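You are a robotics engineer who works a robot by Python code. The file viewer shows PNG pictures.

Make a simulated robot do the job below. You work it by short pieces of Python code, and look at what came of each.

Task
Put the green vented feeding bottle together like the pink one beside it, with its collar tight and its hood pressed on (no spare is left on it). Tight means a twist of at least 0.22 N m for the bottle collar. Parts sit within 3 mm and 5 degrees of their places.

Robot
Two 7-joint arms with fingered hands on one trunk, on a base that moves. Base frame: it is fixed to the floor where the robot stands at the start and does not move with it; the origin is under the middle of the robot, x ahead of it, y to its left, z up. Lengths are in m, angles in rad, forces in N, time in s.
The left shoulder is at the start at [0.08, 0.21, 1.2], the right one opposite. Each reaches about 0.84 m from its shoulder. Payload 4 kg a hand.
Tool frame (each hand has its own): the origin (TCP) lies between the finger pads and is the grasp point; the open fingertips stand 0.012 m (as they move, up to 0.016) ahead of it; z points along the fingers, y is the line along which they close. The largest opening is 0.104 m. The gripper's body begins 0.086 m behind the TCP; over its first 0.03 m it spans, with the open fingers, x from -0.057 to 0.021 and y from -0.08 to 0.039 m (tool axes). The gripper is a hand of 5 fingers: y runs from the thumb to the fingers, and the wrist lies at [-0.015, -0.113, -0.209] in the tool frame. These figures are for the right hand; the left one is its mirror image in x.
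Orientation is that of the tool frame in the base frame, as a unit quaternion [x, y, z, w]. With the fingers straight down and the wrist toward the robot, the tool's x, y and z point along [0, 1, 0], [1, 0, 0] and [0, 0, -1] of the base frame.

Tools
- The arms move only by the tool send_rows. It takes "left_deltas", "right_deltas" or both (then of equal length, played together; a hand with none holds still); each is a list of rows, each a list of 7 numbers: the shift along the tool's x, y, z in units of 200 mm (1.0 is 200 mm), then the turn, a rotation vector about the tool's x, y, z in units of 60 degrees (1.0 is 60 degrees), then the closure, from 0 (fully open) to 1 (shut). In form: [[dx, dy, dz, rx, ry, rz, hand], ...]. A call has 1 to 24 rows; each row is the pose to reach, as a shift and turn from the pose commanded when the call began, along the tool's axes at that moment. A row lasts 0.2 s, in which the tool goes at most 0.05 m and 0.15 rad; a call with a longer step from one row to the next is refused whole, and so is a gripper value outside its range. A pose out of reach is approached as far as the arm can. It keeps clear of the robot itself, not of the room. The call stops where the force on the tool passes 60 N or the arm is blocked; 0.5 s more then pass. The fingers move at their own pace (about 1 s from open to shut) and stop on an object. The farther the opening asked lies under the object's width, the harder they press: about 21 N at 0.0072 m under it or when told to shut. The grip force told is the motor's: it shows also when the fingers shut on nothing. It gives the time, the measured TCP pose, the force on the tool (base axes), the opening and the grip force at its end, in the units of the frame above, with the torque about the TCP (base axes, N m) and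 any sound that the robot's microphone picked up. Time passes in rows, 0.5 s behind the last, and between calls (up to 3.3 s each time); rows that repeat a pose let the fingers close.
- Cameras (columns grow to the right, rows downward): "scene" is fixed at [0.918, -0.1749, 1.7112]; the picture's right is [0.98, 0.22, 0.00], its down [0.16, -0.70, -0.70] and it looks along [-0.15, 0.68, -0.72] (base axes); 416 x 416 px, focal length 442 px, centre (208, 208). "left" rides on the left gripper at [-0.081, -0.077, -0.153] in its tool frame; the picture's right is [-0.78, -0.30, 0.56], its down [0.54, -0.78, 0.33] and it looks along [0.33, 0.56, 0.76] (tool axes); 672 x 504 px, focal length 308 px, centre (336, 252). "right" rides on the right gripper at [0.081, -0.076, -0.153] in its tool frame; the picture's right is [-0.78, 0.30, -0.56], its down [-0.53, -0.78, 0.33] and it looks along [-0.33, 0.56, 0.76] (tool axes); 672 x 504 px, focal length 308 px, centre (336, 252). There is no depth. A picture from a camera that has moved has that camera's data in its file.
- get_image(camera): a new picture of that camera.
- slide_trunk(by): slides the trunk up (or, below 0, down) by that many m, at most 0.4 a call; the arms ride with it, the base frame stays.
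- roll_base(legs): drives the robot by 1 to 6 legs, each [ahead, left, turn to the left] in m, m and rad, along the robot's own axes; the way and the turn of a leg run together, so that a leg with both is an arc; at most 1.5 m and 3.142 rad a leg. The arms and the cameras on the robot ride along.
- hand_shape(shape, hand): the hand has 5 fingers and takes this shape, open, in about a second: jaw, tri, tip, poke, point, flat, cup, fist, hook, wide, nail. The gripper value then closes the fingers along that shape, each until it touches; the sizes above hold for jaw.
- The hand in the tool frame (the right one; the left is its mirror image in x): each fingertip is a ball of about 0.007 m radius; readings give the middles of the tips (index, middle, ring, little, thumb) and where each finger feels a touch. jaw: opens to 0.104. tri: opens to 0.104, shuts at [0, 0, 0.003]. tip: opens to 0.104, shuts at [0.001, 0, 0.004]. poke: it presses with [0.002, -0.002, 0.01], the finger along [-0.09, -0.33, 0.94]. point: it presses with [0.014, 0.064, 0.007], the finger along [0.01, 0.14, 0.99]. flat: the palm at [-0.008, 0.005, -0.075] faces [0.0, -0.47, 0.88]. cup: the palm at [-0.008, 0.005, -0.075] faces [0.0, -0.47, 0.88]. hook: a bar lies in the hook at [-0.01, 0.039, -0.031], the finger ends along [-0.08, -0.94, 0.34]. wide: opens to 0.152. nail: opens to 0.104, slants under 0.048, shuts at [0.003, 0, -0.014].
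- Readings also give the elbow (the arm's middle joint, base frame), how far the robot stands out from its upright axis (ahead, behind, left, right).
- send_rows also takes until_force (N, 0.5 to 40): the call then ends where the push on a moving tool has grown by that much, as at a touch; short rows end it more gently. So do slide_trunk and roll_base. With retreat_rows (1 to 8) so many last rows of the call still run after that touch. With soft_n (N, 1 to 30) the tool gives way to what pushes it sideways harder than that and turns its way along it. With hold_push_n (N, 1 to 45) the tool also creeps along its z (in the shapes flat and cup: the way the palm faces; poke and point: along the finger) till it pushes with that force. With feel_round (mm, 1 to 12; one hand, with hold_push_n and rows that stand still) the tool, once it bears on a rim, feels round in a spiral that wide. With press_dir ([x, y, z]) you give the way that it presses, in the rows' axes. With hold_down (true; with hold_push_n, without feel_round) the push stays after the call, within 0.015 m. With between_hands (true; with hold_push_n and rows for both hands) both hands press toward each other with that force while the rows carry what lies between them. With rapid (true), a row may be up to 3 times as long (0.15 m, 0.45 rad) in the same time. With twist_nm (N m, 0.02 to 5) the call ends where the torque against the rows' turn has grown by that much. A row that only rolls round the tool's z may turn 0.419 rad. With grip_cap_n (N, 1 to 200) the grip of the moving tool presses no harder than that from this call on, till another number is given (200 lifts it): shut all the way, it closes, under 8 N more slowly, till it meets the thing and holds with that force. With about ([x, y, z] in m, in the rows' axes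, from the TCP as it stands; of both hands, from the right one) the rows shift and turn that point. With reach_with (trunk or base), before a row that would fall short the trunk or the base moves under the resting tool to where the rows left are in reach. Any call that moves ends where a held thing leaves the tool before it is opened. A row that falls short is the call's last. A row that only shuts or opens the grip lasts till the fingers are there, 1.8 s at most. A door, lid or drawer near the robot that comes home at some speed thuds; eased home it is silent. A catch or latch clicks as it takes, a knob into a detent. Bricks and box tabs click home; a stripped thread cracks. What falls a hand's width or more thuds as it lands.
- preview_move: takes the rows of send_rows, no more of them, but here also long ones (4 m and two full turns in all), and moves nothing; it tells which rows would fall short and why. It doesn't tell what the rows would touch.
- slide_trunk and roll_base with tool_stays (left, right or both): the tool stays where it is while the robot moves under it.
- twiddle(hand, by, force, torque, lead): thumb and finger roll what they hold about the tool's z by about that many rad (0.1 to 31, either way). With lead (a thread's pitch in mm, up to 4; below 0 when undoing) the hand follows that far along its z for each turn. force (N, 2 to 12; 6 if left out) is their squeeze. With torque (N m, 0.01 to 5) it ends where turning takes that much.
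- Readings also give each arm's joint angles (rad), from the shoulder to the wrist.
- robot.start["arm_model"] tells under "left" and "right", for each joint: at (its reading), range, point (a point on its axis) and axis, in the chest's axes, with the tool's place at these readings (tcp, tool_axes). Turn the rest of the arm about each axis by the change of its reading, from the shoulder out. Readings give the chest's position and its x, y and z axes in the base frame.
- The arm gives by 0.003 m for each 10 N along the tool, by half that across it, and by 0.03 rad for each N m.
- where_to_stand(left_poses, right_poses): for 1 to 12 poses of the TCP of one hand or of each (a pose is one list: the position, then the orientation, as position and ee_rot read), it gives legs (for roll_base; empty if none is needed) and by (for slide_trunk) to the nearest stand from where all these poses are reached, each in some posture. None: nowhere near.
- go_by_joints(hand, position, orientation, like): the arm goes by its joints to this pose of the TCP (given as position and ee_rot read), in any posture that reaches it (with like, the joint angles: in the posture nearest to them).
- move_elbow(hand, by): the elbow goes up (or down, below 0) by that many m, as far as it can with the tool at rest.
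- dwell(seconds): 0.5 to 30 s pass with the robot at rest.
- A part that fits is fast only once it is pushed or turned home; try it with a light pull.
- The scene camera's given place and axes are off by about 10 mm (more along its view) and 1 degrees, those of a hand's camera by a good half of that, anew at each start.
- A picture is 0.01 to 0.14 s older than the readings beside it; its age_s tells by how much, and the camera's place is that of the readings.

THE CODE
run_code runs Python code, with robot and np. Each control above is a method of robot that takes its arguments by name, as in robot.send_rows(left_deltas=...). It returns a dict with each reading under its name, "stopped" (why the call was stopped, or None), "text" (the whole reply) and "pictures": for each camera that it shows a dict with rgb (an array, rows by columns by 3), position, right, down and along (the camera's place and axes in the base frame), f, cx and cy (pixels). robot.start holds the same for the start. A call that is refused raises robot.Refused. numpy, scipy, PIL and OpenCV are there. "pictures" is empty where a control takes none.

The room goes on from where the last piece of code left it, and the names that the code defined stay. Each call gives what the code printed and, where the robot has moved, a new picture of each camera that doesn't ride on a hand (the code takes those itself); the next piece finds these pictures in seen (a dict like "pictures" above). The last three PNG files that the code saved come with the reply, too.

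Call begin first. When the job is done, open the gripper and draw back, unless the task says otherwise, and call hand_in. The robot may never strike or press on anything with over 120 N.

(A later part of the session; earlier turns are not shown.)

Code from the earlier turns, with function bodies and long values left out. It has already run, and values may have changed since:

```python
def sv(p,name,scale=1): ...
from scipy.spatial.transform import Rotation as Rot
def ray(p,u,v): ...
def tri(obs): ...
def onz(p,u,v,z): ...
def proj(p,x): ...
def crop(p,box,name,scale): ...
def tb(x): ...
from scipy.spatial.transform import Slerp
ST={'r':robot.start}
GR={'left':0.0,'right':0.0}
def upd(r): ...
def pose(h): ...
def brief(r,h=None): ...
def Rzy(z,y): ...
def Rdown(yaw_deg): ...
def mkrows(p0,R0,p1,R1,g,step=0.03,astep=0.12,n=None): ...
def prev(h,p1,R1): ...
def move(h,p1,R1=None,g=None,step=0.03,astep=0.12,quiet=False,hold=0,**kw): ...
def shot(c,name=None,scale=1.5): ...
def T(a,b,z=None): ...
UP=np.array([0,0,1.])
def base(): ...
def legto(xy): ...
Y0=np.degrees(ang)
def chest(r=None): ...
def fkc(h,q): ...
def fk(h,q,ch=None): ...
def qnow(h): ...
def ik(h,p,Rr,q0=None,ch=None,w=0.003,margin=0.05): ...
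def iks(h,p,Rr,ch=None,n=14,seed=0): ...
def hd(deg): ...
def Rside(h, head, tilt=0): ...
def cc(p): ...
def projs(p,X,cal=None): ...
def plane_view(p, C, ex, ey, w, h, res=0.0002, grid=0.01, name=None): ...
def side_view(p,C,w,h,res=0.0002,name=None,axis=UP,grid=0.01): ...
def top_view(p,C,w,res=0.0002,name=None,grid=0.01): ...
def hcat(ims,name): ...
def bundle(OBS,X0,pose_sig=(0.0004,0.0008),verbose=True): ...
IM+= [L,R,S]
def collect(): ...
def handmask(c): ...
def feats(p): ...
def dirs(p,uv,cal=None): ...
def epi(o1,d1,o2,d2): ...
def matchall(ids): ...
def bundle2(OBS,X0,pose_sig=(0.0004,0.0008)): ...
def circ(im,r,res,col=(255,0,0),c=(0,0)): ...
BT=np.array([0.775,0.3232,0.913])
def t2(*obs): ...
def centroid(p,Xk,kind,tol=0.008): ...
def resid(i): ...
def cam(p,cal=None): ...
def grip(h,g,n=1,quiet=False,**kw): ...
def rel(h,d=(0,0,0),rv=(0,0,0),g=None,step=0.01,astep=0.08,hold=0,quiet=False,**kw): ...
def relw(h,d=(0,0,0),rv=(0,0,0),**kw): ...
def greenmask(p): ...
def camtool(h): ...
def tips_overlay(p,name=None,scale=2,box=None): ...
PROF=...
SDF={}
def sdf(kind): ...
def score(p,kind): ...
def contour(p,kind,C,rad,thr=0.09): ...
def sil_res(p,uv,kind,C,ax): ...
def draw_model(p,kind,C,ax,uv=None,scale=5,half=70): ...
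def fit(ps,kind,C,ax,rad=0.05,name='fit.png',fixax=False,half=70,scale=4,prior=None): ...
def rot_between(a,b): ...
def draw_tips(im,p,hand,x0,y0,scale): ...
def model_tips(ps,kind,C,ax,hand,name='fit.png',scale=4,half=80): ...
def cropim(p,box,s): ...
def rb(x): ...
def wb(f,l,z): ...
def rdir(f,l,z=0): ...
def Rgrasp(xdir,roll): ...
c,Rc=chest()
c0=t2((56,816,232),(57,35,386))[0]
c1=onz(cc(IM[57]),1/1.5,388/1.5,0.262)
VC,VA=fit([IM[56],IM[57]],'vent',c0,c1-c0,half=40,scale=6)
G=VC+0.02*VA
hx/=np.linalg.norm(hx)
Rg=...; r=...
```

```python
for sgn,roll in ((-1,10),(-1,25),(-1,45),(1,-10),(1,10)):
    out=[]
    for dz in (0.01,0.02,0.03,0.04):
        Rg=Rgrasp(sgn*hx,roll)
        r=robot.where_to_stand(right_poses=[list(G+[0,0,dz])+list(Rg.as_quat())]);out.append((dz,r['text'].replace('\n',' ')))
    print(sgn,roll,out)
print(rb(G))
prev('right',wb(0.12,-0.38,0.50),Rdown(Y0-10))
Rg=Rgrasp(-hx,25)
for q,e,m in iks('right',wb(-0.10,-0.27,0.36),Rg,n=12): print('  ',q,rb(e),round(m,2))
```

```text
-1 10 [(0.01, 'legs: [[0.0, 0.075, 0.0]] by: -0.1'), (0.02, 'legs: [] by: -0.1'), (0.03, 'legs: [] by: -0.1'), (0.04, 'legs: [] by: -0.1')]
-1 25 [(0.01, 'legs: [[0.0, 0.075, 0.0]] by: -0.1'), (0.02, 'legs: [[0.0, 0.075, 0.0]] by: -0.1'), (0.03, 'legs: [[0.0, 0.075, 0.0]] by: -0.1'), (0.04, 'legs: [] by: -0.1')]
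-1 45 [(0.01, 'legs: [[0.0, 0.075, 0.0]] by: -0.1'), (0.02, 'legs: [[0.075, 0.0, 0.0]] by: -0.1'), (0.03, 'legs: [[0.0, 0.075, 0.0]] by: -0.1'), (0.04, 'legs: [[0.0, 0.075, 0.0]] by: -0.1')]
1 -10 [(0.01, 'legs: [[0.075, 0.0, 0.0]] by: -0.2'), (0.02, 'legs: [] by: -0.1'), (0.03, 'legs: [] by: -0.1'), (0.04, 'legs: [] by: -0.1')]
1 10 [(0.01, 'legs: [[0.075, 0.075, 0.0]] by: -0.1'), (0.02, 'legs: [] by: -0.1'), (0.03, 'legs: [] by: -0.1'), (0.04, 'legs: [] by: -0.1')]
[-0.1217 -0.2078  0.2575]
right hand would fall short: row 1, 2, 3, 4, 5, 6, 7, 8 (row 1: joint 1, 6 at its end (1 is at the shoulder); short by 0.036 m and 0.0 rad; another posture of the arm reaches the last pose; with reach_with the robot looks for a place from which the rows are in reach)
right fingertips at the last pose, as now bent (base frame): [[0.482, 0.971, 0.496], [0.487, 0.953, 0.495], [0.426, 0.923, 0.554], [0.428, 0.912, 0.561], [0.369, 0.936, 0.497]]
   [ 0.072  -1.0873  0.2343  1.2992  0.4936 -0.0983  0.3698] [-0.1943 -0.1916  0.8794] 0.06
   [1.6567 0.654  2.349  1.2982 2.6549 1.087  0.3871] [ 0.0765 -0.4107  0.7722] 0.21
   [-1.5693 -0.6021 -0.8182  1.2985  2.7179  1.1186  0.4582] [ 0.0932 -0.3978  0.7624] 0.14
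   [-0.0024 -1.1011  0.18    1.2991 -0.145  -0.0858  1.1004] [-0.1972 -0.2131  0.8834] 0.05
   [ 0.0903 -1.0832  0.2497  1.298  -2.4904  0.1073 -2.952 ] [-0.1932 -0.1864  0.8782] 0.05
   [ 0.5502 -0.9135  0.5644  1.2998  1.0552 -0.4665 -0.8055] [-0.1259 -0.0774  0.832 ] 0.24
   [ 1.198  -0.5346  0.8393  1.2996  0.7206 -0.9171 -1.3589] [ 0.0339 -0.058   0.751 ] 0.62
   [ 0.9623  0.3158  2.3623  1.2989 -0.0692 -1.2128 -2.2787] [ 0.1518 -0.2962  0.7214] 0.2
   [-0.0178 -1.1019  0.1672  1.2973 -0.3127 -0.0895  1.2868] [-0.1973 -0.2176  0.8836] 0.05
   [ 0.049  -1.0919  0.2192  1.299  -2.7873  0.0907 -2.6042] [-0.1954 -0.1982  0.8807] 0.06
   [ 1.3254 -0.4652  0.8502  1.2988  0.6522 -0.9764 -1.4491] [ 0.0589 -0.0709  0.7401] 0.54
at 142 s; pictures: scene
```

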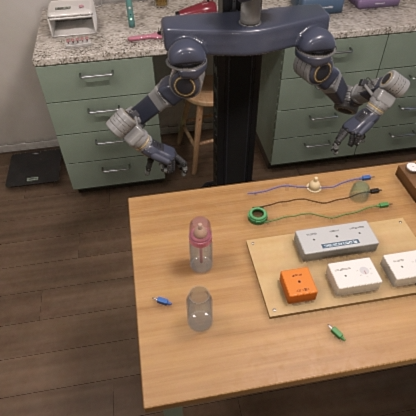

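```python
def prevpath(h,wps,n=4):
    p0,R0=pose(h);rows=[];pa,Ra=p0,R0
    for pb,Rb in wps:
        sl=Slerp([0,1],Rot.concatenate([Ra,Rb]))
        for i in range(1,n+1):
            p=pa+(np.array(pb)-pa)*i/n;Rr=sl(i/n)
            rows.append(list(R0.inv().apply(p-p0)/0.2)+list((R0.inv()*Rr).as_rotvec()/(np.pi/3))+[GR[h]])
        pa,Ra=np.array(pb),Rb
    r=robot.preview_move(**{h+'_deltas':rows});print(r['text'].split('\n')[0]);return r['text'].startswith('every')
W=[(wb(0.26,-0.31,0.58),Rdown(Y0-40)),(wb(0.20,-0.33,0.38),Rgrasp(rdir(0,1),10)),(wb(0.08,-0.34,0.36),Rgrasp(rdir(0.8,0.6),25)),(wb(-0.10,-0.30,0.36),Rgrasp(-hx,25))]
prevpath('right',W)
q=qnow('right')
for p,Rr in W:
    q,e=ik('right',p,Rr,q);print(q,e,rb(fk('right',q)[2][3]))
```

```text
right hand would fall short: row 1, 2, 3, 4, 5, 6, 7, 8, 9, 10, 11, 12, 13, 14, 15, 16 (row 1: joint 1, 6 at its end (1 is at the shoulder); short by 0.042 m and 0.14 rad; another posture of the arm reaches the last pose; with reach_with the robot looks for a place from which the rows are in reach)
[ 1.4164 -0.166  -0.3587  1.9293  0.5866 -1.9571 -1.7529] 0.0003568048976700901 [ 0.0624 -0.1503  0.7094]
[ 1.6321 -0.4171 -0.1901  1.4665  0.4537 -1.0484 -1.6911] 6.518668162075079e-05 [ 0.0847 -0.0771  0.736 ]
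[ 1.8175 -0.4304 -0.0358  1.4499  0.1838 -0.8887 -0.9688] 8.920865497110153e-05 [ 0.1142 -0.0775  0.7381]
[ 1.8175 -0.2174  0.6916  1.2785  0.3871 -1.116  -1.6419] 0.0001337591953543703 [ 0.1116 -0.1424  0.7127]
at 144 s; pictures: scene
```

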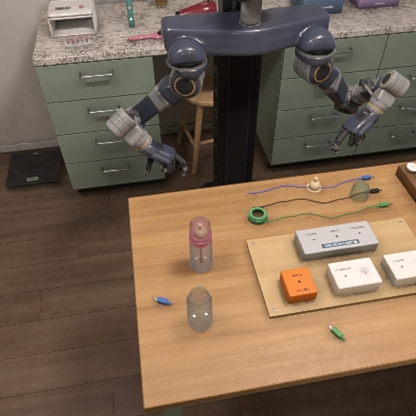

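```python
r=upd(robot.slide_trunk(by=0.38));print(r['stopped'],r['chest position'])
zc=r['chest position'][2]
Rg=Rgrasp(-hx,20);pt=wb(-0.04,-0.31,zc-0.70)
q,e=ik('right',pt,Rg,[0,-0.8,0.1,1.0,0.3,-0.2,0.5]);print(q,e,rb(fk('right',q)[2][3]))
for s in np.linspace(0,1,7):
    pp,_,pts=fk('right',qnow('right')*(1-s)+q*s);print(rb(pp),rb(pts[3]))
r=upd(robot.go_by_joints(hand='right',position=list(pt),orientation=list(Rg.as_quat()),like=list(q)));brief(r,'right');print(rb(pose('right')[0]),rb(np.array(r['right_elbow'])))
shot('right','r0.png')
```

```text
None [0.7297, 1.2032, 1.376]
[ 0.037  -0.8292  0.3177  1.0801  0.2923 -0.0696  0.506 ] 1.0367594265214816e-05 [-0.1525 -0.1993  1.1869]
[ 0.246  -0.3209  1.1388] [ 0.0001 -0.4243  1.1756]
[ 0.3875 -0.2907  1.1422] [ 0.0676 -0.3705  1.1188]
[ 0.4798 -0.2662  1.1034] [ 0.0925 -0.2892  1.0847]
[ 0.4975 -0.2316  0.9839] [ 0.0671 -0.2094  1.0756]
[ 0.4008 -0.1906  0.8194] [ 0.0013 -0.1591  1.0914]
[ 0.1934 -0.1991  0.6945] [-0.0813 -0.1554  1.1298]
[-0.04  -0.31   0.676] [-0.1525 -0.1993  1.1869]
right p [0.4296, 1.1248, 0.676] F [0.2, -0.8, -0.3] M [-0.03, 0.0, -0.02] gap 0.0974 gf 0.1 q [0.028, -0.819, 0.321, 1.059, 0.407, -0.059, 0.394]
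 t 156.9 stopped None {}
[-0.0394 -0.3101  0.676 ] [-0.1504 -0.1981  1.1893]
img 59 right
at 157 s; pictures: scene, r0.png
```

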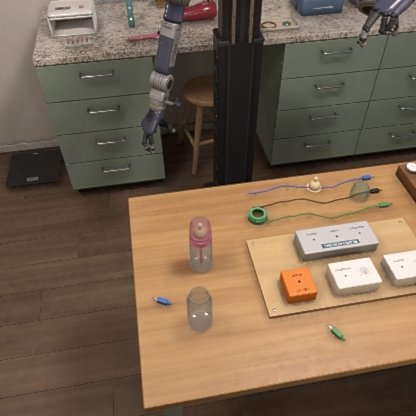

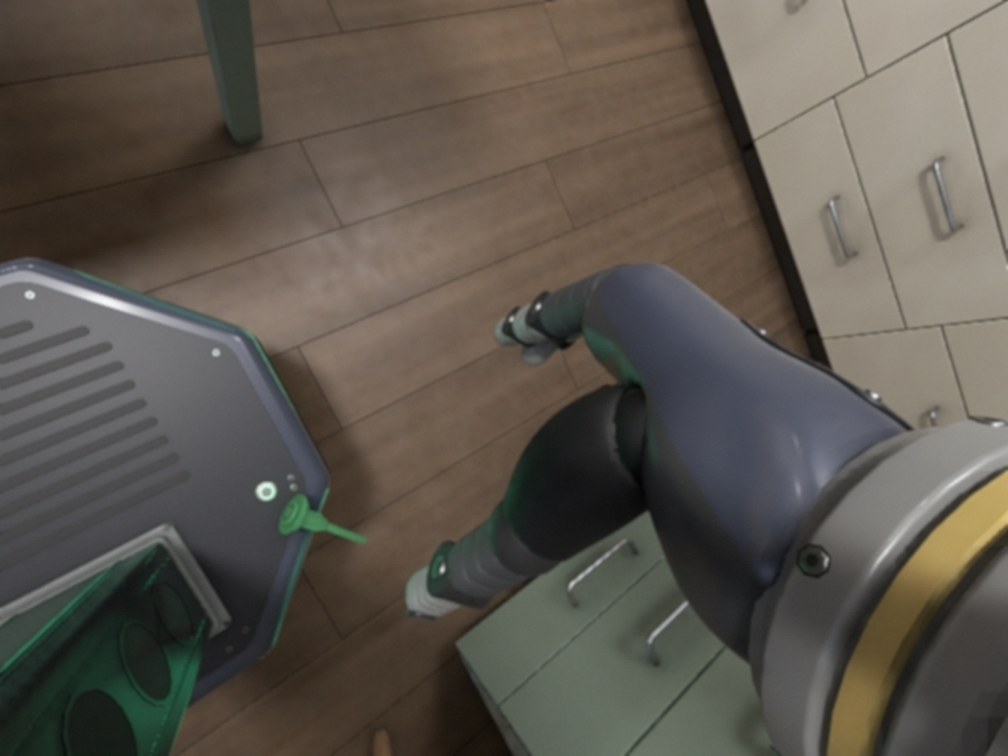

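```python
r=upd(robot.slide_trunk(by=-0.30));print(r['stopped'],rb(pose('left')[0]),rb(pose('right')[0]))
p1=shot('right','r0.png')
ok=prevpath('right',[(wb(-0.12,-0.27,0.345),Rgrasp(-hx,10))])
if ok:
    move('right',wb(-0.12,-0.27,0.345),Rgrasp(-hx,10),step=0.015);p2=shot('right','r1.png')
```

```text
None [0.2495 0.3116 0.8621] [-0.0394 -0.3095  0.3762]
img 60 right
every row is in reach
right p [0.4356, 1.2142, 0.3458] F [0.7, 0.7, 0.5] M [0.0, -0.01, 0.0] gap 0.0974 gf 0.0 q [0.15, -0.724, 0.257, 0.546, 0.264, 0.536, 0.468]
 t 165.8 stopped None {}
 err mm [ 0.3 -0.4  0.8] deg 0.34
img 61 right
at 166 s; pictures: scene, r0.png, r1.png
```

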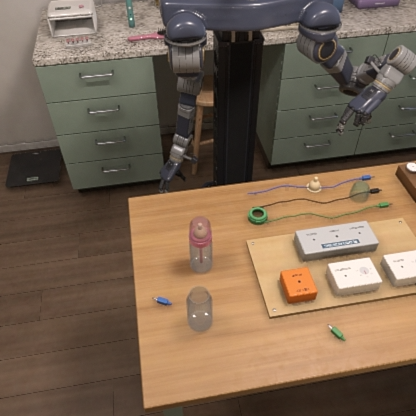

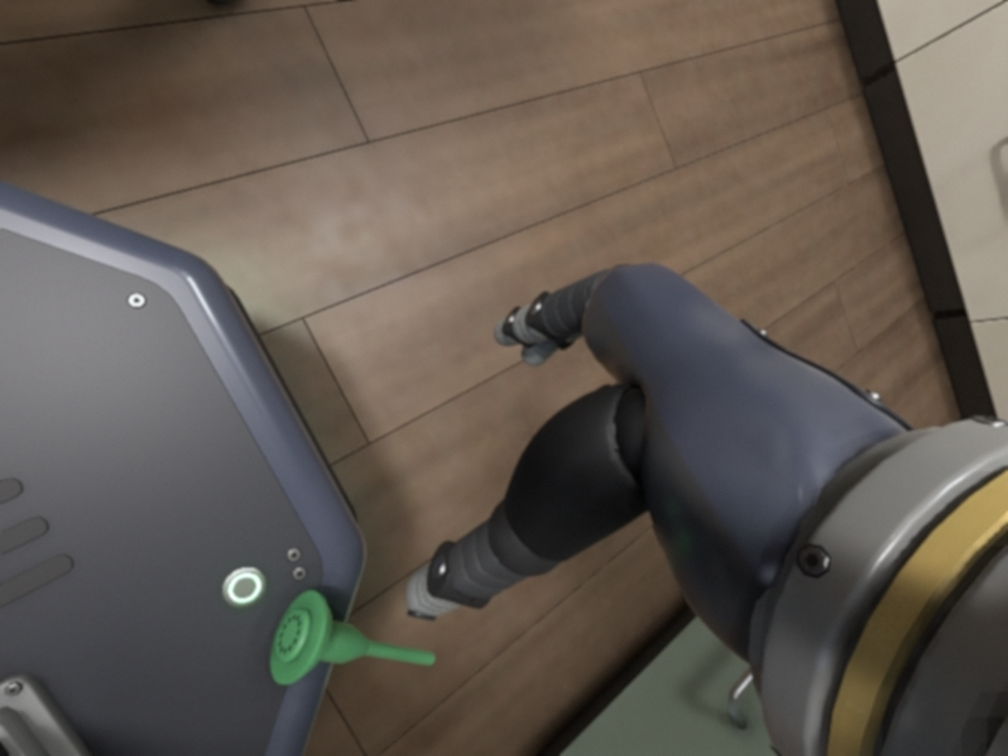

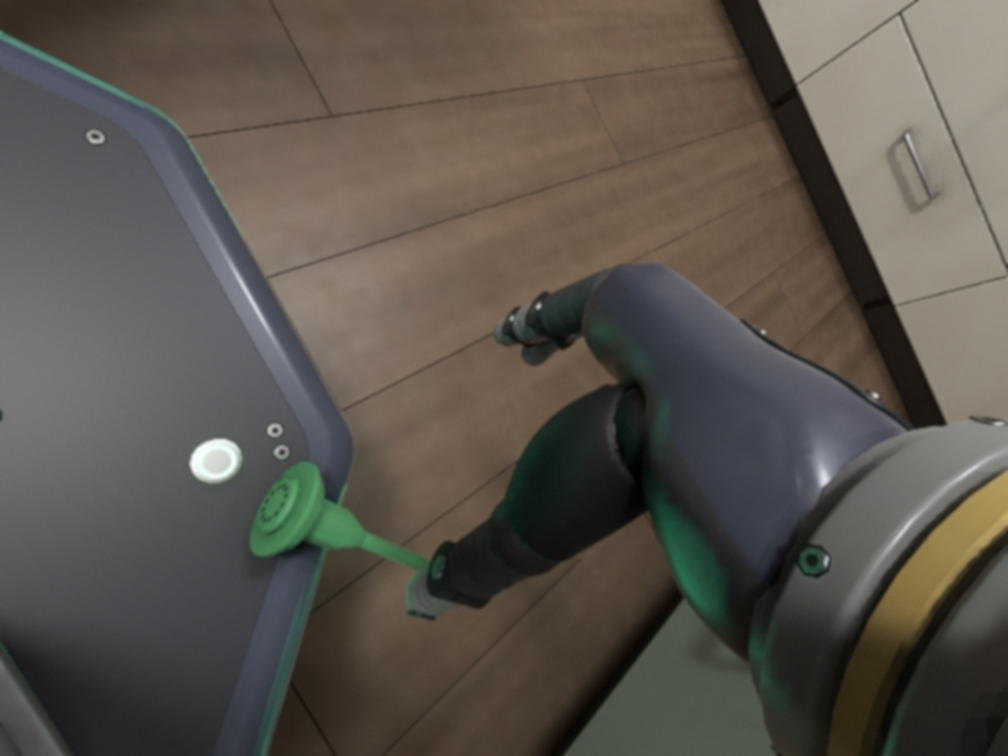

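```python
PROF['vent']=[(-3.5,0),(-3.5,11.5),(0,12.5),(0,22.5),(2.5,22.5),(2.5,18.5),(7,18),(7,9.5),(32,9.5),(44,3.75),(103.5,3.75),(103.5,0)];SDF.clear()
def score(p,kind):
    im=np.asarray(p['rgb']).astype(float)
    return (im[...,1]-im[...,0]*0.7-im[...,2]*0.3)/255
THR={'v':0.10}
_contour=contour
def contour(p,kind,C,rad): return _contour(p,kind,C,rad,THR['v'])
tip=t2((60,433,660),(59,364,540))[0];c0=t2((60,299,637),(61,284,510),(59,293,514))[0];print(rb(tip),rb(c0),np.linalg.norm(tip-c0))
VC,VA=fit([IM[59],IM[60],IM[61]],'vent',c0,tip-c0,rad=0.1,half=70,scale=3)
print(rb(VC),rb(VC+0.1*VA))
hcat([side_view(IM[i],VC+0.045*VA,0.06,0.13,0.0002,axis=-VA,grid=0.005) for i in (60,61,42)][:2],'a.png')
```

```text
[-0.1819 -0.2504  0.2504] [-0.1058 -0.1979  0.2719] 0.09495100865383363
inliers 353 of 559 C [0.5067 1.2279 0.273 ] ax [-0.7747  0.5419 -0.3259]
[-0.1046 -0.1991  0.273 ] [-0.1845 -0.2495  0.2404]
at 166 s; pictures: fit.png, a.png
```

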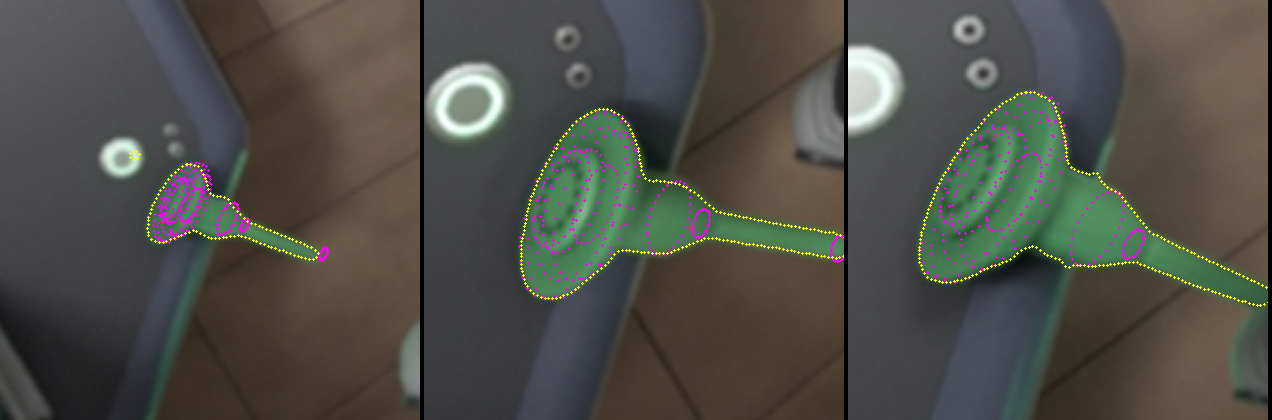

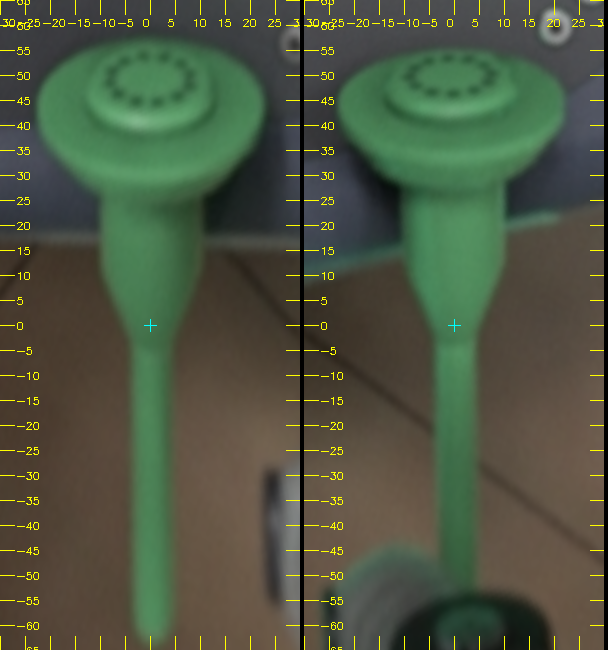

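```python
r=upd(robot.hand_shape(shape='tip',hand='right'));GR['right']=0
r=grip('right',0.62,grip_cap_n=8)
r=upd(robot.slide_trunk(by=-0.0001)) if False else r
print(r['chest position'])
c,Rc=chest()
for roll in (0,8,16):
  for dz in (0,0.003,0.006,0.01):
    Rg=Rgrasp(-VA,roll);G=VC+0.022*VA-Rg.apply([0.001,0,0.004])+[0,0,dz]
    r=robot.where_to_stand(right_poses=[list(G)+list(Rg.as_quat())])
    print(roll,dz,'wrist',rb(G+Rg.apply([-0.015,-0.113,-0.209])),r['text'].replace('\n',' '))
```

```text
right p [0.4355, 1.2144, 0.3458] F [0.4, -0.7, -0.5] M [0.01, 0.02, -0.01] gap 0.0405 gf 0.1 q [0.15, -0.724, 0.257, 0.546, 0.264, 0.534, 0.468]
 t 170.6 stopped None {}
  tips [[0.0012, 0.0273, 0.0037], [-0.0084, -0.004, -0.0471], [-0.0244, -0.007, -0.0546], [-0.0362, -0.0082, -0.0619], [0.0002, -0.0278, 0.0033]]
[0.7296, 1.206, 1.0781]
0 0 wrist [-0.2539 -0.1597  0.462 ] legs: [] by: -0.3
0 0.003 wrist [-0.2539 -0.1597  0.465 ] legs: [] by: -0.3
0 0.006 wrist [-0.2539 -0.1597  0.468 ] legs: [] by: -0.3
0 0.01 wrist [-0.2539 -0.1597  0.472 ] legs: [] by: -0.3
8 0 wrist [-0.2413 -0.188   0.4749] legs: [[-0.075, 0.075, 0.0]] by: -0.2
8 0.003 wrist [-0.2413 -0.188   0.4779] legs: [] by: -0.3
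8 0.006 wrist [-0.2413 -0.188   0.4809] legs: [] by: -0.3
8 0.01 wrist [-0.2413 -0.188   0.4849] legs: [] by: -0.3
16 0 wrist [-0.2266 -0.217   0.4836] legs: [[-0.075, 0.075, 0.0]] by: -0.2
16 0.003 wrist [-0.2266 -0.217   0.4866] legs: [[-0.075, 0.075, 0.0]] by: -0.2
16 0.006 wrist [-0.2266 -0.217   0.4896] legs: [] by: -0.3
16 0.01 wrist [-0.2266 -0.217   0.4936] legs: [] by: -0.3
at 171 s; pictures: scene
```

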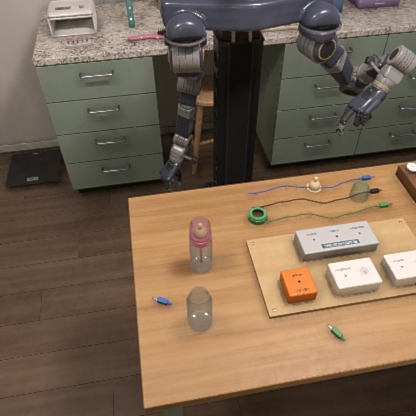

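```python
hx=VA*[1,1,0];hx/=np.linalg.norm(hx)
xg=-(hx*np.cos(np.radians(10))-UP*np.sin(np.radians(10)))
Rg=Rgrasp(xg,0);G=VC+0.022*VA-Rg.apply([0.001,0,0.004])
for dz in (-0.12,-0.18,-0.24):
    q,e=ik('right',G,Rg,ch=(c+[0,0,dz],Rc));print(dz,q,round(e,4),rb(fk('right',q,(c+[0,0,dz],Rc))[2][3]))
r=upd(robot.slide_trunk(by=-0.15,tool_stays='right'));brief(r,'right');print(r['chest position'],rb(np.array(r['right_elbow'])),rb(pose('right')[0]))
prevpath('right',[(G-Rg.apply([0,0,0.05]),Rg),(G,Rg)],n=6)
```

```text
-0.12 [ 0.2768 -0.7882  0.1313  0.4279  0.2102  0.9765  0.5487] 0.0001 [-0.1385 -0.1489  0.7602]
-0.18 [ 0.307  -1.0647  0.1158  0.861   0.2338  0.8228  0.517 ] 0.0 [-0.1799 -0.1289  0.7695]
-0.24 [ 0.7748 -1.1019  0.6777  1.1488 -0.8931  0.9024  1.098 ] 0.0003 [-0.1085 -0.0124  0.7162]
right p [0.4351, 1.2146, 0.3461] F [0.2, -0.8, 0.0] M [-0.01, 0.02, 0.02] gap 0.0407 gf 0.0 q [0.251, -1.11, 0.248, 1.162, 0.26, 0.305, 0.449]
 t 175.4 stopped None {}
[0.7297, 1.2051, 0.9785] [-0.1837 -0.1389  0.864 ] [-0.12   -0.2702  0.3461]
every row is in reach
at 175 s; pictures: scene
```

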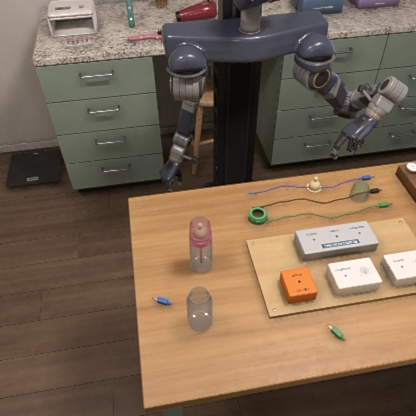

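```python
move('right',G-Rg.apply([0,0,0.04]),Rg,step=0.01,astep=0.05)
print(ST['r']['chest position'],rb(np.array(ST['r']['right_elbow'])))
p=shot('right','r0.png')
VC0,VA0=VC.copy(),VA.copy()
VC,VA=fit([p],'vent',VC,VA,rad=0.1,name=None,prior=lambda c,a:np.r_[(c[2]-VC0[2])*1000*5,(a-VA0)*100])
model_tips([p],'vent',VC,VA,'right',half=110)
tp,tR=pose('right');print(tR.inv().apply(VC+0.022*VA-tp),tR.inv().apply(VA),VC-VC0)
```

```text
right p [0.4813, 1.2451, 0.3077] F [-0.1, -0.6, 0.0] M [0.0, 0.04, 0.0] gap 0.0407 gf 0.1 q [0.262, -0.866, 0.122, 0.527, 0.232, 0.955, 0.552]
 t 179.2 stopped None {}
 err mm [-1.3  0.4 -1.3] deg 0.47
[0.7297, 1.2051, 0.9785] [-0.1501 -0.1488  0.7972]
img 62 right
inliers 126 of 177 C [0.5072 1.2292 0.273 ] ax [-0.7779  0.5384 -0.3241]
[ 0.0023 -0.0018  0.0429] [-0.9874 -0.0027  0.1583] [ 0.0005  0.0014 -0.    ]
at 179 s; pictures: scene, r0.png, fit.png
```

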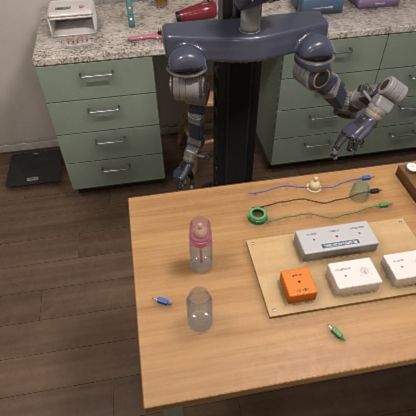

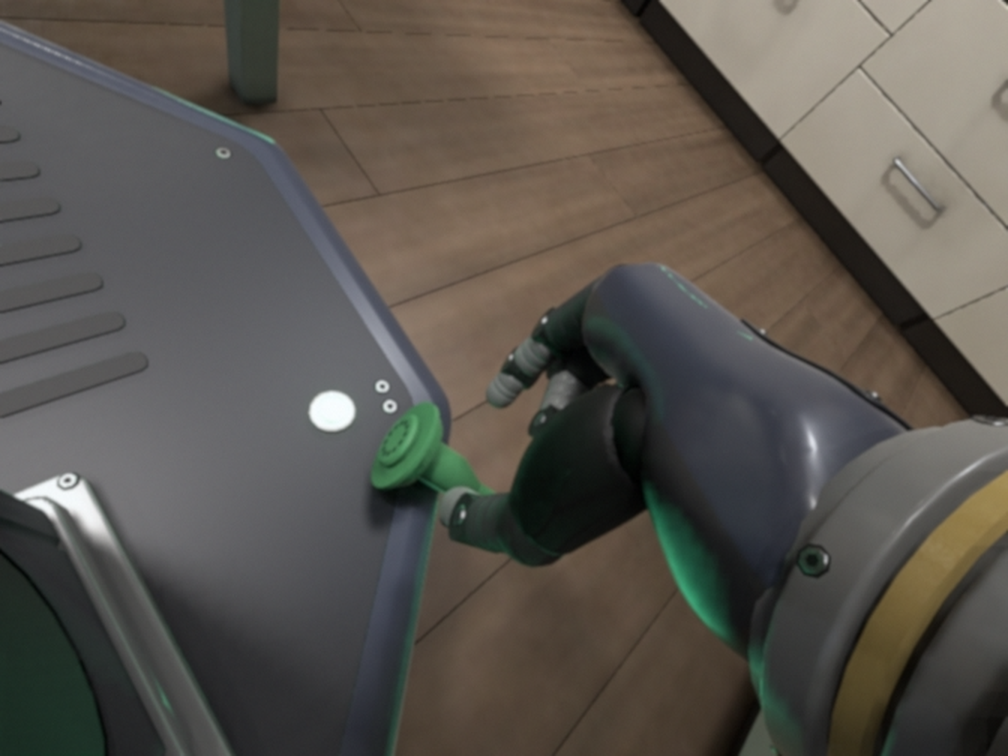

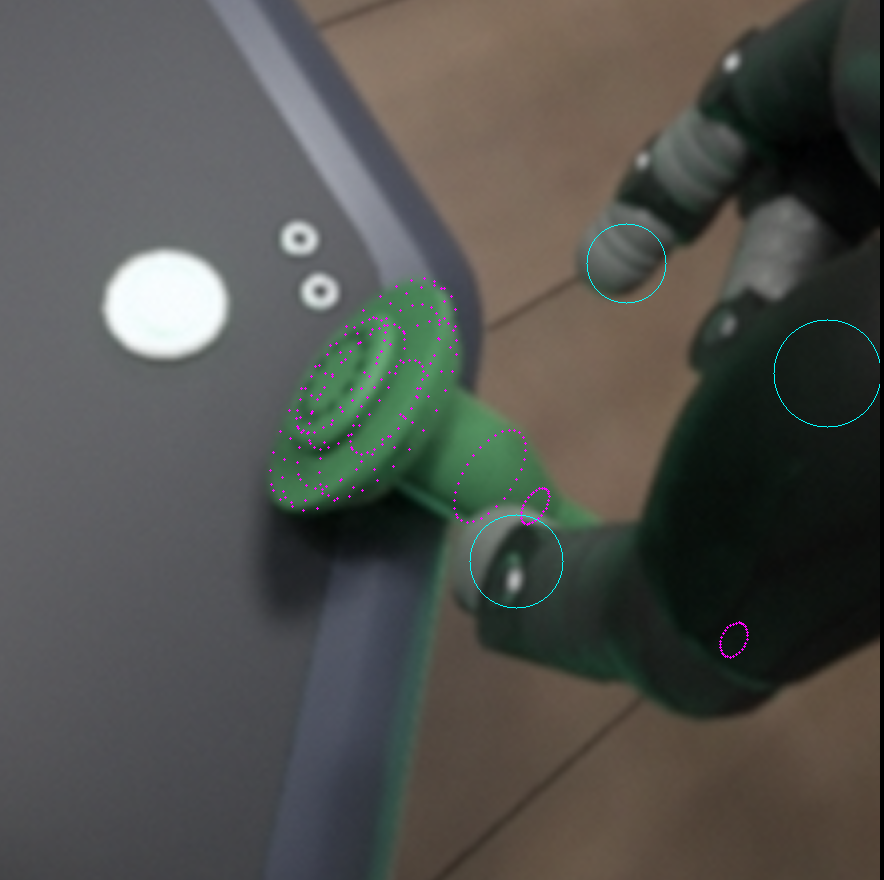

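```python
r=upd(robot.slide_trunk(by=-0.02));print(r['chest position'],r['stopped'])
tp,tR=pose('right');d=tR.inv().apply(VC+0.022*VA-tp)-[0.001,0,0.003];print(d)
r=rel('right',d,step=0.005,hold=2,until_force=4)
p=shot('right')
VC,VA=fit([p],'vent',VC,VA,rad=0.1,name=None,prior=lambda c,a:np.r_[(c[2]-VC0[2])*1000*1,(a-VA0)*100])
model_tips([p],'vent',VC,VA,'right',half=110)
tp,tR=pose('right');print(tR.inv().apply(VC+0.022*VA-tp),tR.inv().apply(VA),VC-VC0)
```

```text
[0.7309, 1.2038, 0.9578] None
[ 0.0037 -0.0019  0.0197]
right p [0.4885, 1.2411, 0.2698] F [0.6, -0.2, 0.3] M [-0.02, 0.0, 0.0] gap 0.0407 gf 0.1 q [0.265, -0.778, 0.113, 0.4, 0.234, 0.997, 0.546]
 t 183.8 stopped None {}
img 63 right
inliers 115 of 180 C [0.5041 1.2261 0.2667] ax [-0.788   0.5173 -0.3338]
[-0.0012  0.0039  0.0104] [-0.9858  0.0206  0.1668] [-0.0026 -0.0018 -0.0063]
at 184 s; pictures: scene, fit.png
```

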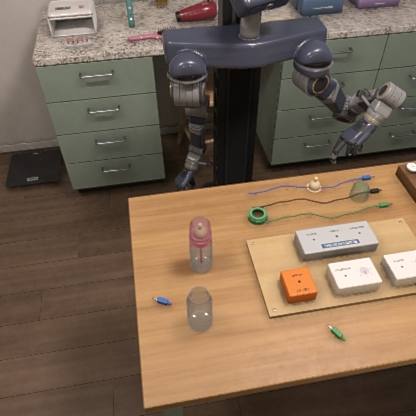

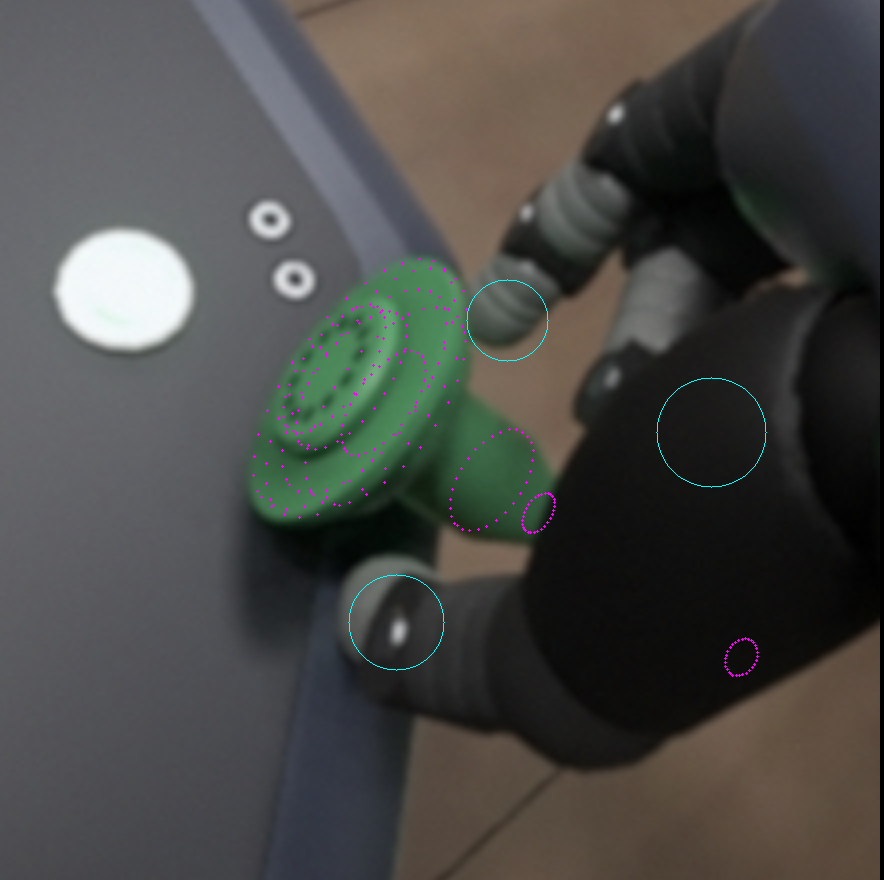

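```python
def bright_c(p,uv,r=7):
    g=np.asarray(p['rgb']).astype(float).sum(2);u,v=uv
    for it in range(3):
        yy,xx=np.mgrid[:g.shape[0],:g.shape[1]]+0.5;m=np.hypot(xx-u,yy-v)<r
        w=np.clip(g-np.percentile(g[m],20)-30,0,None)*m;u,v=(w*xx).sum()/w.sum(),(w*yy).sum()/w.sum()
    return u,v
x0=t2((60,293,554),(61,275,430),(62,382,386))[0];x1=t2((60,299,573),(61,281,452),(62,390,406))[0]
for x in (x0,x1):
    print(tri([(cc(IM[i]),*bright_c(IM[i],projs(IM[i],x)[0],6)) for i in (60,61,62,63)]))
for rf in (22.5,22.0,21.5):
    PROF['vent']=[(-3.5,0),(-3.5,11.5),(0,12.5),(0,rf),(2.5,rf),(2.5,18),(7,16.5),(7,9.5),(32,9.5),(44,3.75),(103.5,3.75),(103.5,0)];SDF.clear()
    c_,a_=fit([IM[i] for i in (60,61,62,63)],'vent',VC0,VA0,rad=0.1,half=60,scale=3)
    print(rf,tR.inv().apply(c_+0.022*a_-tp))
```

```text
(array([0.5063, 1.1904, 0.2497]), [0.0001, 0.0004, 0.0006, 0.0006])
(array([0.504 , 1.2019, 0.2493]), [0.0002, 0.0004, 0.0006, 0.0006])
inliers 552 of 802 C [0.5065 1.2284 0.2718] ax [-0.7776  0.5341 -0.3318]
22.5 [0.0003 0.0002 0.0054]
inliers 532 of 802 C [0.5065 1.2284 0.2723] ax [-0.7734  0.5347 -0.3406]
22.0 [0.0005 0.0002 0.0052]
inliers 477 of 802 C [0.5067 1.2285 0.2727] ax [-0.7728  0.5314 -0.3471]
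21.5 [0.0007 0.0001 0.0049]
at 184 s; pictures: fit.png
```

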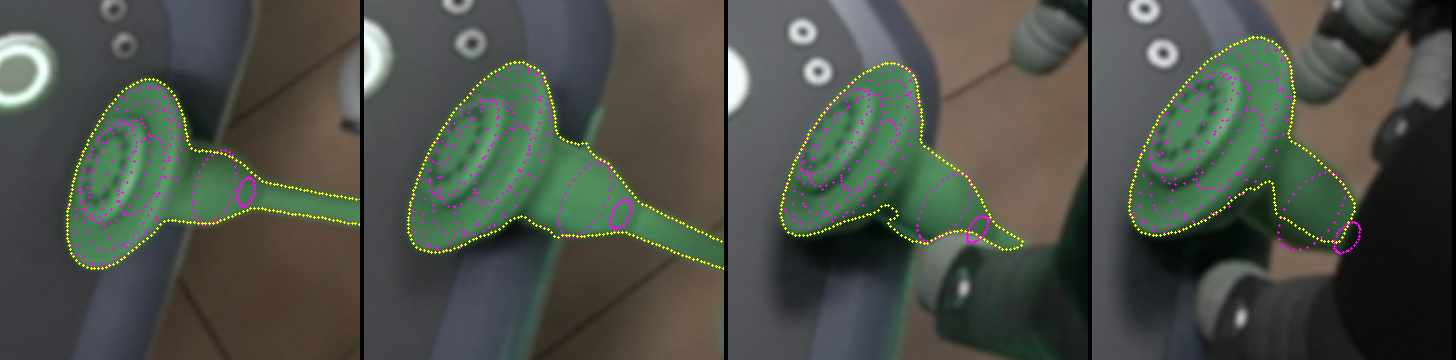

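```python
PROF['vent']=[(-3.5,0),(-3.5,11.5),(0,12.5),(0,22.3),(2.5,22.3),(2.5,18),(7,16.5),(7,9.5),(32,9.5),(44,3.75),(103.5,3.75),(103.5,0)];SDF.clear()
VC,VA=np.array([0.5065,1.2284,0.272]),np.array([-0.7776,0.5341,-0.3318])
r=rel('right',[0,0,0.0028],step=0.002,hold=2,until_force=4)
r=grip('right',1.0,n=2,grip_cap_n=6)
p=shot('right');model_tips([p],'vent',VC,VA,'right',half=110)
```

```text
right p [0.4892, 1.2399, 0.2657] F [0.5, -0.3, 0.1] M [0.01, 0.02, 0.0] gap 0.0407 gf 0.2 q [0.264, -0.763, 0.113, 0.375, 0.234, 1.007, 0.548]
 t 186.9 stopped None {}
right p [0.4891, 1.24, 0.2657] F [0.0, 0.3, 0.3] M [0.0, 0.02, 0.06] gap 0.0174 gf 6.0 q [0.264, -0.763, 0.113, 0.375, 0.234, 1.007, 0.548]
 t 188.7 stopped None {'right_touch': [[0.0009, 0.009, 0.0037], None, None, None, [0.0012, -0.0101, 0.0032]]}
  tips [[0.0008, 0.0146, 0.005], [-0.0087, -0.0028, -0.0508], [-0.0249, -0.0073, -0.0592], [-0.0362, -0.0058, -0.0646], [-0.0002, -0.0154, 0.0027]]
img 64 right
at 189 s; pictures: scene, fit.png
```

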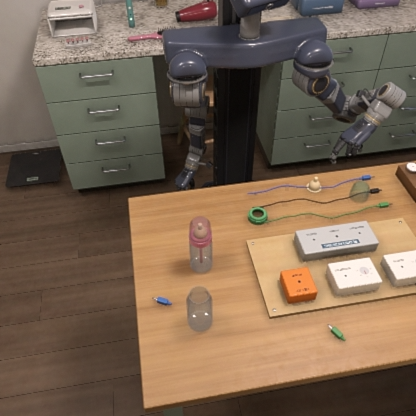

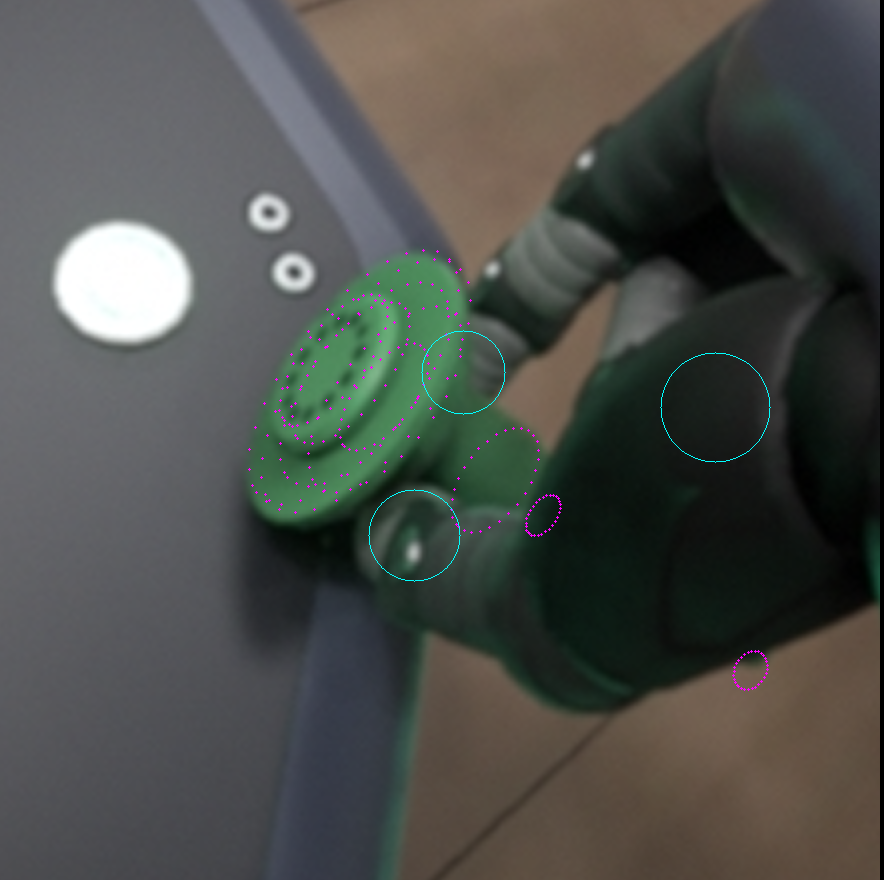

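```python
ims=[cropim(IM[-1],(240,220,400,380),2.5)]
r=relw('right',[0,0,0.015],step=0.004);ims.append(cropim(shot('right'),(240,220,400,380),2.5))
r=upd(robot.dwell(seconds=5));brief(r,'right');ims.append(cropim(shot('right'),(240,220,400,380),2.5))
hcat(ims,'a.png')
```

```text
right p [0.4889, 1.2423, 0.281] F [0.5, 0.1, -1.1] M [0.02, -0.03, -0.04] gap 0.0171 gf 6.0 q [0.276, -0.845, 0.112, 0.506, 0.234, 0.956, 0.538]
 t 192.0 stopped None {'right_touch': [[0.001, 0.0092, 0.004], None, None, None, [0.0005, -0.0103, 0.0028]]}
img 65 right
right p [0.4887, 1.2423, 0.281] F [0.7, 0.5, -0.3] M [-0.01, 0.04, -0.01] gap 0.0176 gf 6.2 q [0.276, -0.845, 0.112, 0.506, 0.234, 0.956, 0.539]
 t 197.1 stopped None {'right_touch': [[-0.0003, 0.0101, 0.0036], None, None, None, [0.0003, -0.0099, 0.003]]}
img 66 right
at 197 s; pictures: scene, a.png
```

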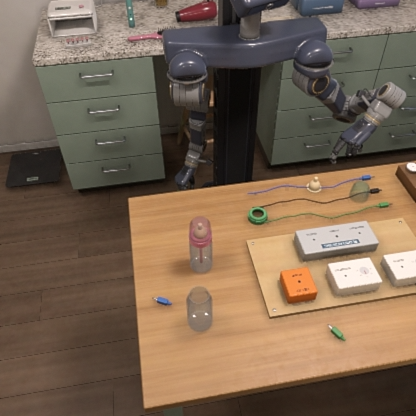

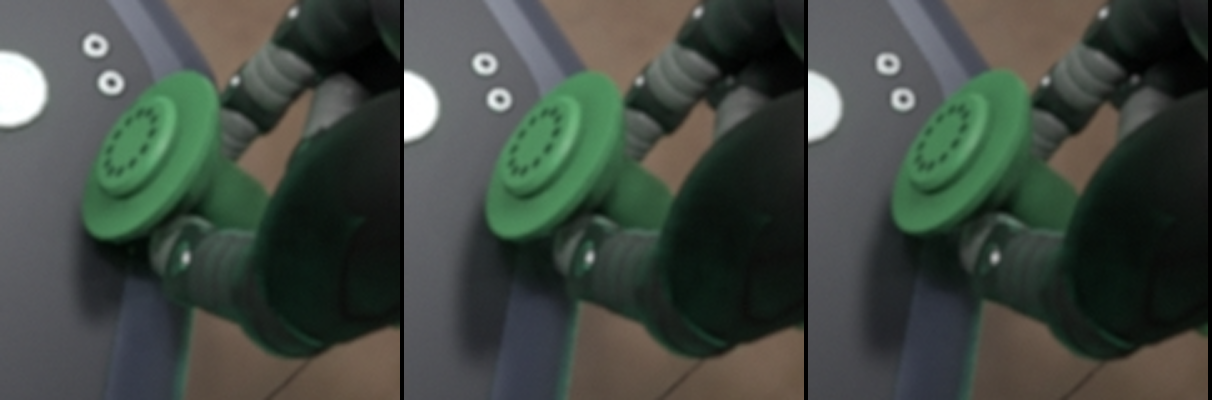

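```python
def gomove(h,p,Rr,tol=0.012,**kw):
    r=move(h,p,Rr,**kw)
    if r['stopped'] or np.linalg.norm(pose(h)[0]-p)>tol: raise RuntimeError('short/stopped '+str(r['stopped']))
    return r
tp,tR=pose('right');VIN=(np.array([0.0003,0.0002,0.003])-0.022*np.array([-0.987,0.0,0.16]),np.array([-0.987,0.0,0.16]))
r=upd(robot.slide_trunk(by=0.35));brief(r,'right')
W=[(wb(0.05,-0.30,0.66),Rgrasp(rdir(0.85,0.3,0.4),15)),(wb(0.24,-0.25,0.88),Rside('right',-50,40)),(wb(0.36,-0.15,1.05),Rside('right',-40,10))]
ims=[]
if prevpath('right',W):
    for p,Rr in W:
        gomove('right',p,Rr,step=0.025,astep=0.08);ims.append(cropim(shot('right'),(240,220,400,380),2.5))
    hcat(ims,'a.png')
```

```text
right p [0.4905, 1.243, 0.6318] F [-0.2, -0.7, -0.5] M [0.02, -0.01, -0.03] gap 0.0179 gf 5.4 q [0.278, -0.86, 0.108, 0.532, 0.237, 0.946, 0.534]
 t 204.0 stopped None {'right_touch': [[0.0001, 0.0101, 0.0043], None, None, None, [0.001, -0.0095, 0.0031]]}
every row is in reach
right p [0.4721, 1.045, 0.6602] F [-0.4, 0.9, 0.5] M [-0.01, 0.0, -0.02] gap 0.0179 gf 5.9 q [-0.126, -0.948, 0.195, 1.211, 0.405, 0.248, 0.948]
 t 206.2 stopped None {'right_touch': [[0.0005, 0.0099, 0.0037], None, None, None, [0.001, -0.0098, 0.0029]]}
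 err mm [-1.4 -1.3  0.2] deg 0.3
img 67 right
right p [0.5932, 0.8921, 0.88] F [0.8, 0.2, 0.2] M [0.02, -0.01, -0.01] gap 0.0179 gf 6.1 q [-0.216, -1.141, 0.187, 1.922, 0.405, 0.234, 0.965]
 t 209.6 stopped None {'right_touch': [[0.0006, 0.0103, 0.0039], None, None, None, [0.0009, -0.01, 0.0023]]}
 err mm [0.  1.6 0. ] deg 0.13
img 68 right
right p [0.7308, 0.818, 1.0512] F [0.3, -0.4, -0.9] M [-0.03, -0.01, 0.0] gap 0.0154 gf 6.3 q [-0.466, -0.913, 0.218, 2.18, 0.525, 0.168, 1.136]
 t 212.1 stopped None {'right_touch': [[0.0005, 0.0094, 0.0039], None, None, None, [-0.0001, -0.0095, 0.0031]]}
 err mm [-1.1 -0.6  1.2] deg 0.49
img 69 right
at 212 s; pictures: scene, a.png
```

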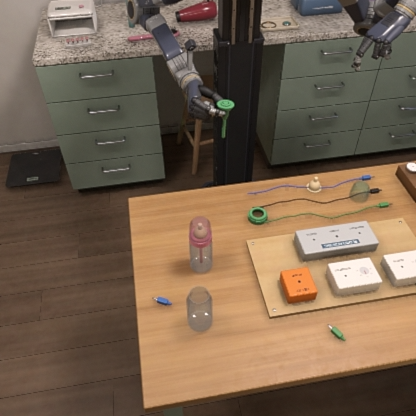

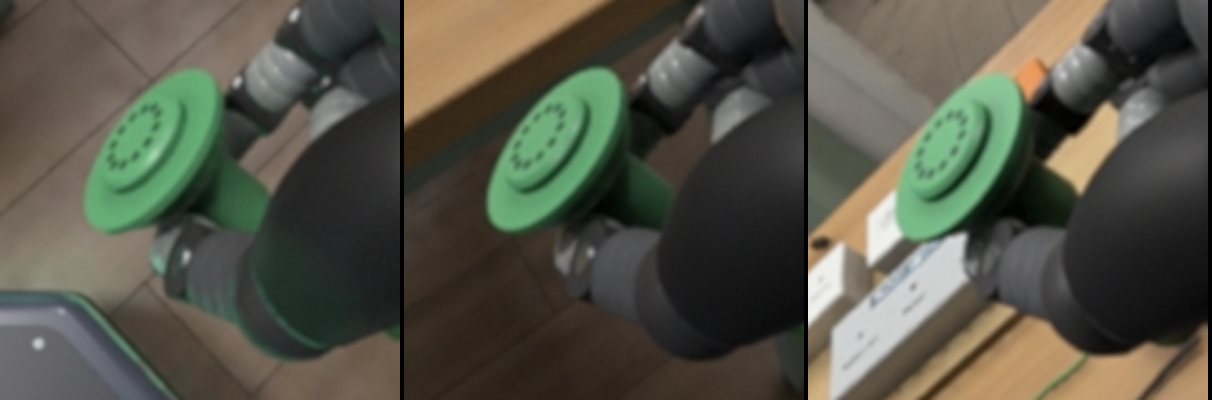

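```python
def drive(xy=None,head=None):
    legs=[]
    if xy is not None: legs.append(legto(xy))
    if head is not None: legs.append([0,0,float((np.radians(Y0+head)-base()[2]+np.pi)%(2*np.pi)-np.pi)])
    r=upd(robot.roll_base(legs=legs));print('drive',r['stopped'],tb(base()),round(np.degrees(base()[2])-Y0,1),'t',r['time'],r.get('heard'))
    if r['stopped']: raise RuntimeError(r['stopped'])
    return r
drive(T(-0.43,1.0));drive(T(-0.43,0.75),0);r=drive(T(-0.41,0.25));brief(r)
shot('right','r0.png')
```

```text
drive None [-0.4211  1.0013] -90.0 t 218.5 None
drive None [-0.4317  0.7475] 1.7 t 224.2 None
drive None [-0.4094  0.252 ] 1.7 t 227.4 None
left p [0.3379, 0.5864, 1.0891] F [-0.6, -0.4, 0.1] M [-0.01, 0.01, -0.01] gap 0.097 gf 0.1 q [1.859, 0.862, -1.093, 2.105, 1.765, -2.009, -1.012]
right p [0.6283, 0.21, 1.0514] F [0.0, 0.9, 0.5] M [0.02, 0.03, 0.0] gap 0.0157 gf 5.8 q [-0.463, -0.915, 0.218, 2.18, 0.524, 0.164, 1.134]
 t 227.4 stopped None {'right_touch': [[0.0002, 0.0098, 0.0044], None, None, None, [0.0004, -0.0098, 0.0032]]}
img 70 right
at 227 s; pictures: scene, r0.png
```

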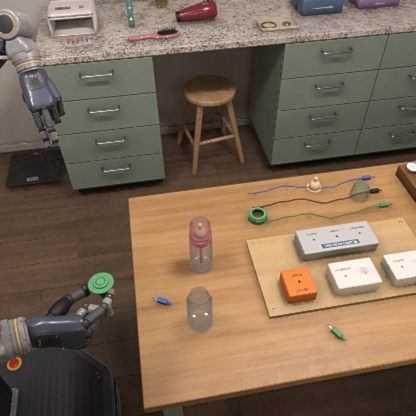

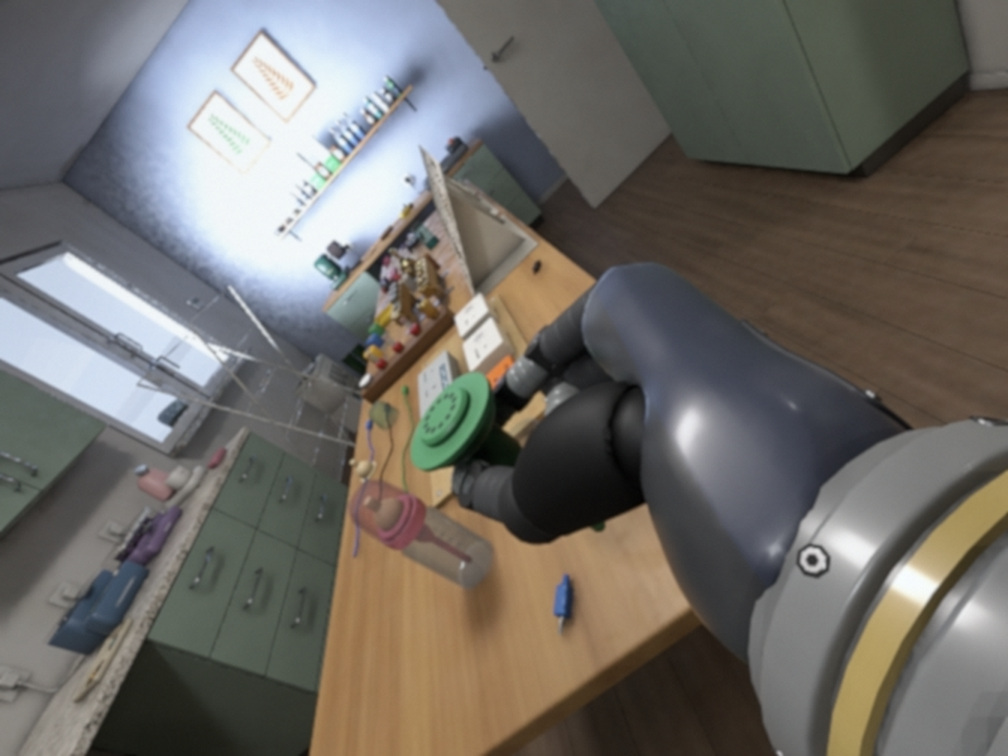

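```python
gomove('right',[BT[0],BT[1],1.02]-0.004*hd(50),Rside('right',50,10),step=0.025)
W=[(T(-0.06,0.48,1.08),Rdown(Y0-30)),(T(0.02,0.36,1.0),Rside('left',-45,20))]
if prevpath('left',W):
    for p,Rr in W: gomove('left',p,Rr)
pl=shot('left','l0.png');pr=shot('right','r0.png')
```

```text
right p [0.7734, 0.3173, 1.0194] F [-0.2, -0.3, -0.2] M [-0.03, 0.02, -0.01] gap 0.0158 gf 6.2 q [-0.295, -0.168, 0.175, 1.768, 0.408, -0.185, 1.086]
 t 231.5 stopped None {'right_touch': [[0.0004, 0.0101, 0.0037], None, None, None, [0.0, -0.01, 0.0028]]}
 err mm [-0.4 -2.1 -0.6] deg 0.24
every row is in reach
left p [0.4793, 0.5395, 1.0806] F [0.7, -0.2, 0.1] M [0.01, 0.01, -0.02] gap 0.097 gf 0.1 q [1.456, 0.785, -1.241, 2.327, 1.08, -1.628, -0.002]
 t 233.4 stopped None {'right_touch': [[0.0, 0.0101, 0.0044], None, None, None, [0.0005, -0.0106, 0.003]]}
 err mm [0.9 0.8 0.6] deg 0.27
left p [0.5992, 0.4567, 0.9998] F [0.3, -0.4, 0.4] M [0.02, -0.04, 0.0] gap 0.097 gf 0.1 q [1.337, -0.991, -0.613, 2.028, 0.981, -0.843, -0.482]
 t 238.1 stopped None {'right_touch': [[-0.0004, 0.0106, 0.0038], None, None, None, [0.0005, -0.0102, 0.0025]]}
 err mm [ 0.7 -2.1 -0.2] deg 0.55
img 71 left
img 72 right
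at 239 s; pictures: scene, l0.png, r0.png
```

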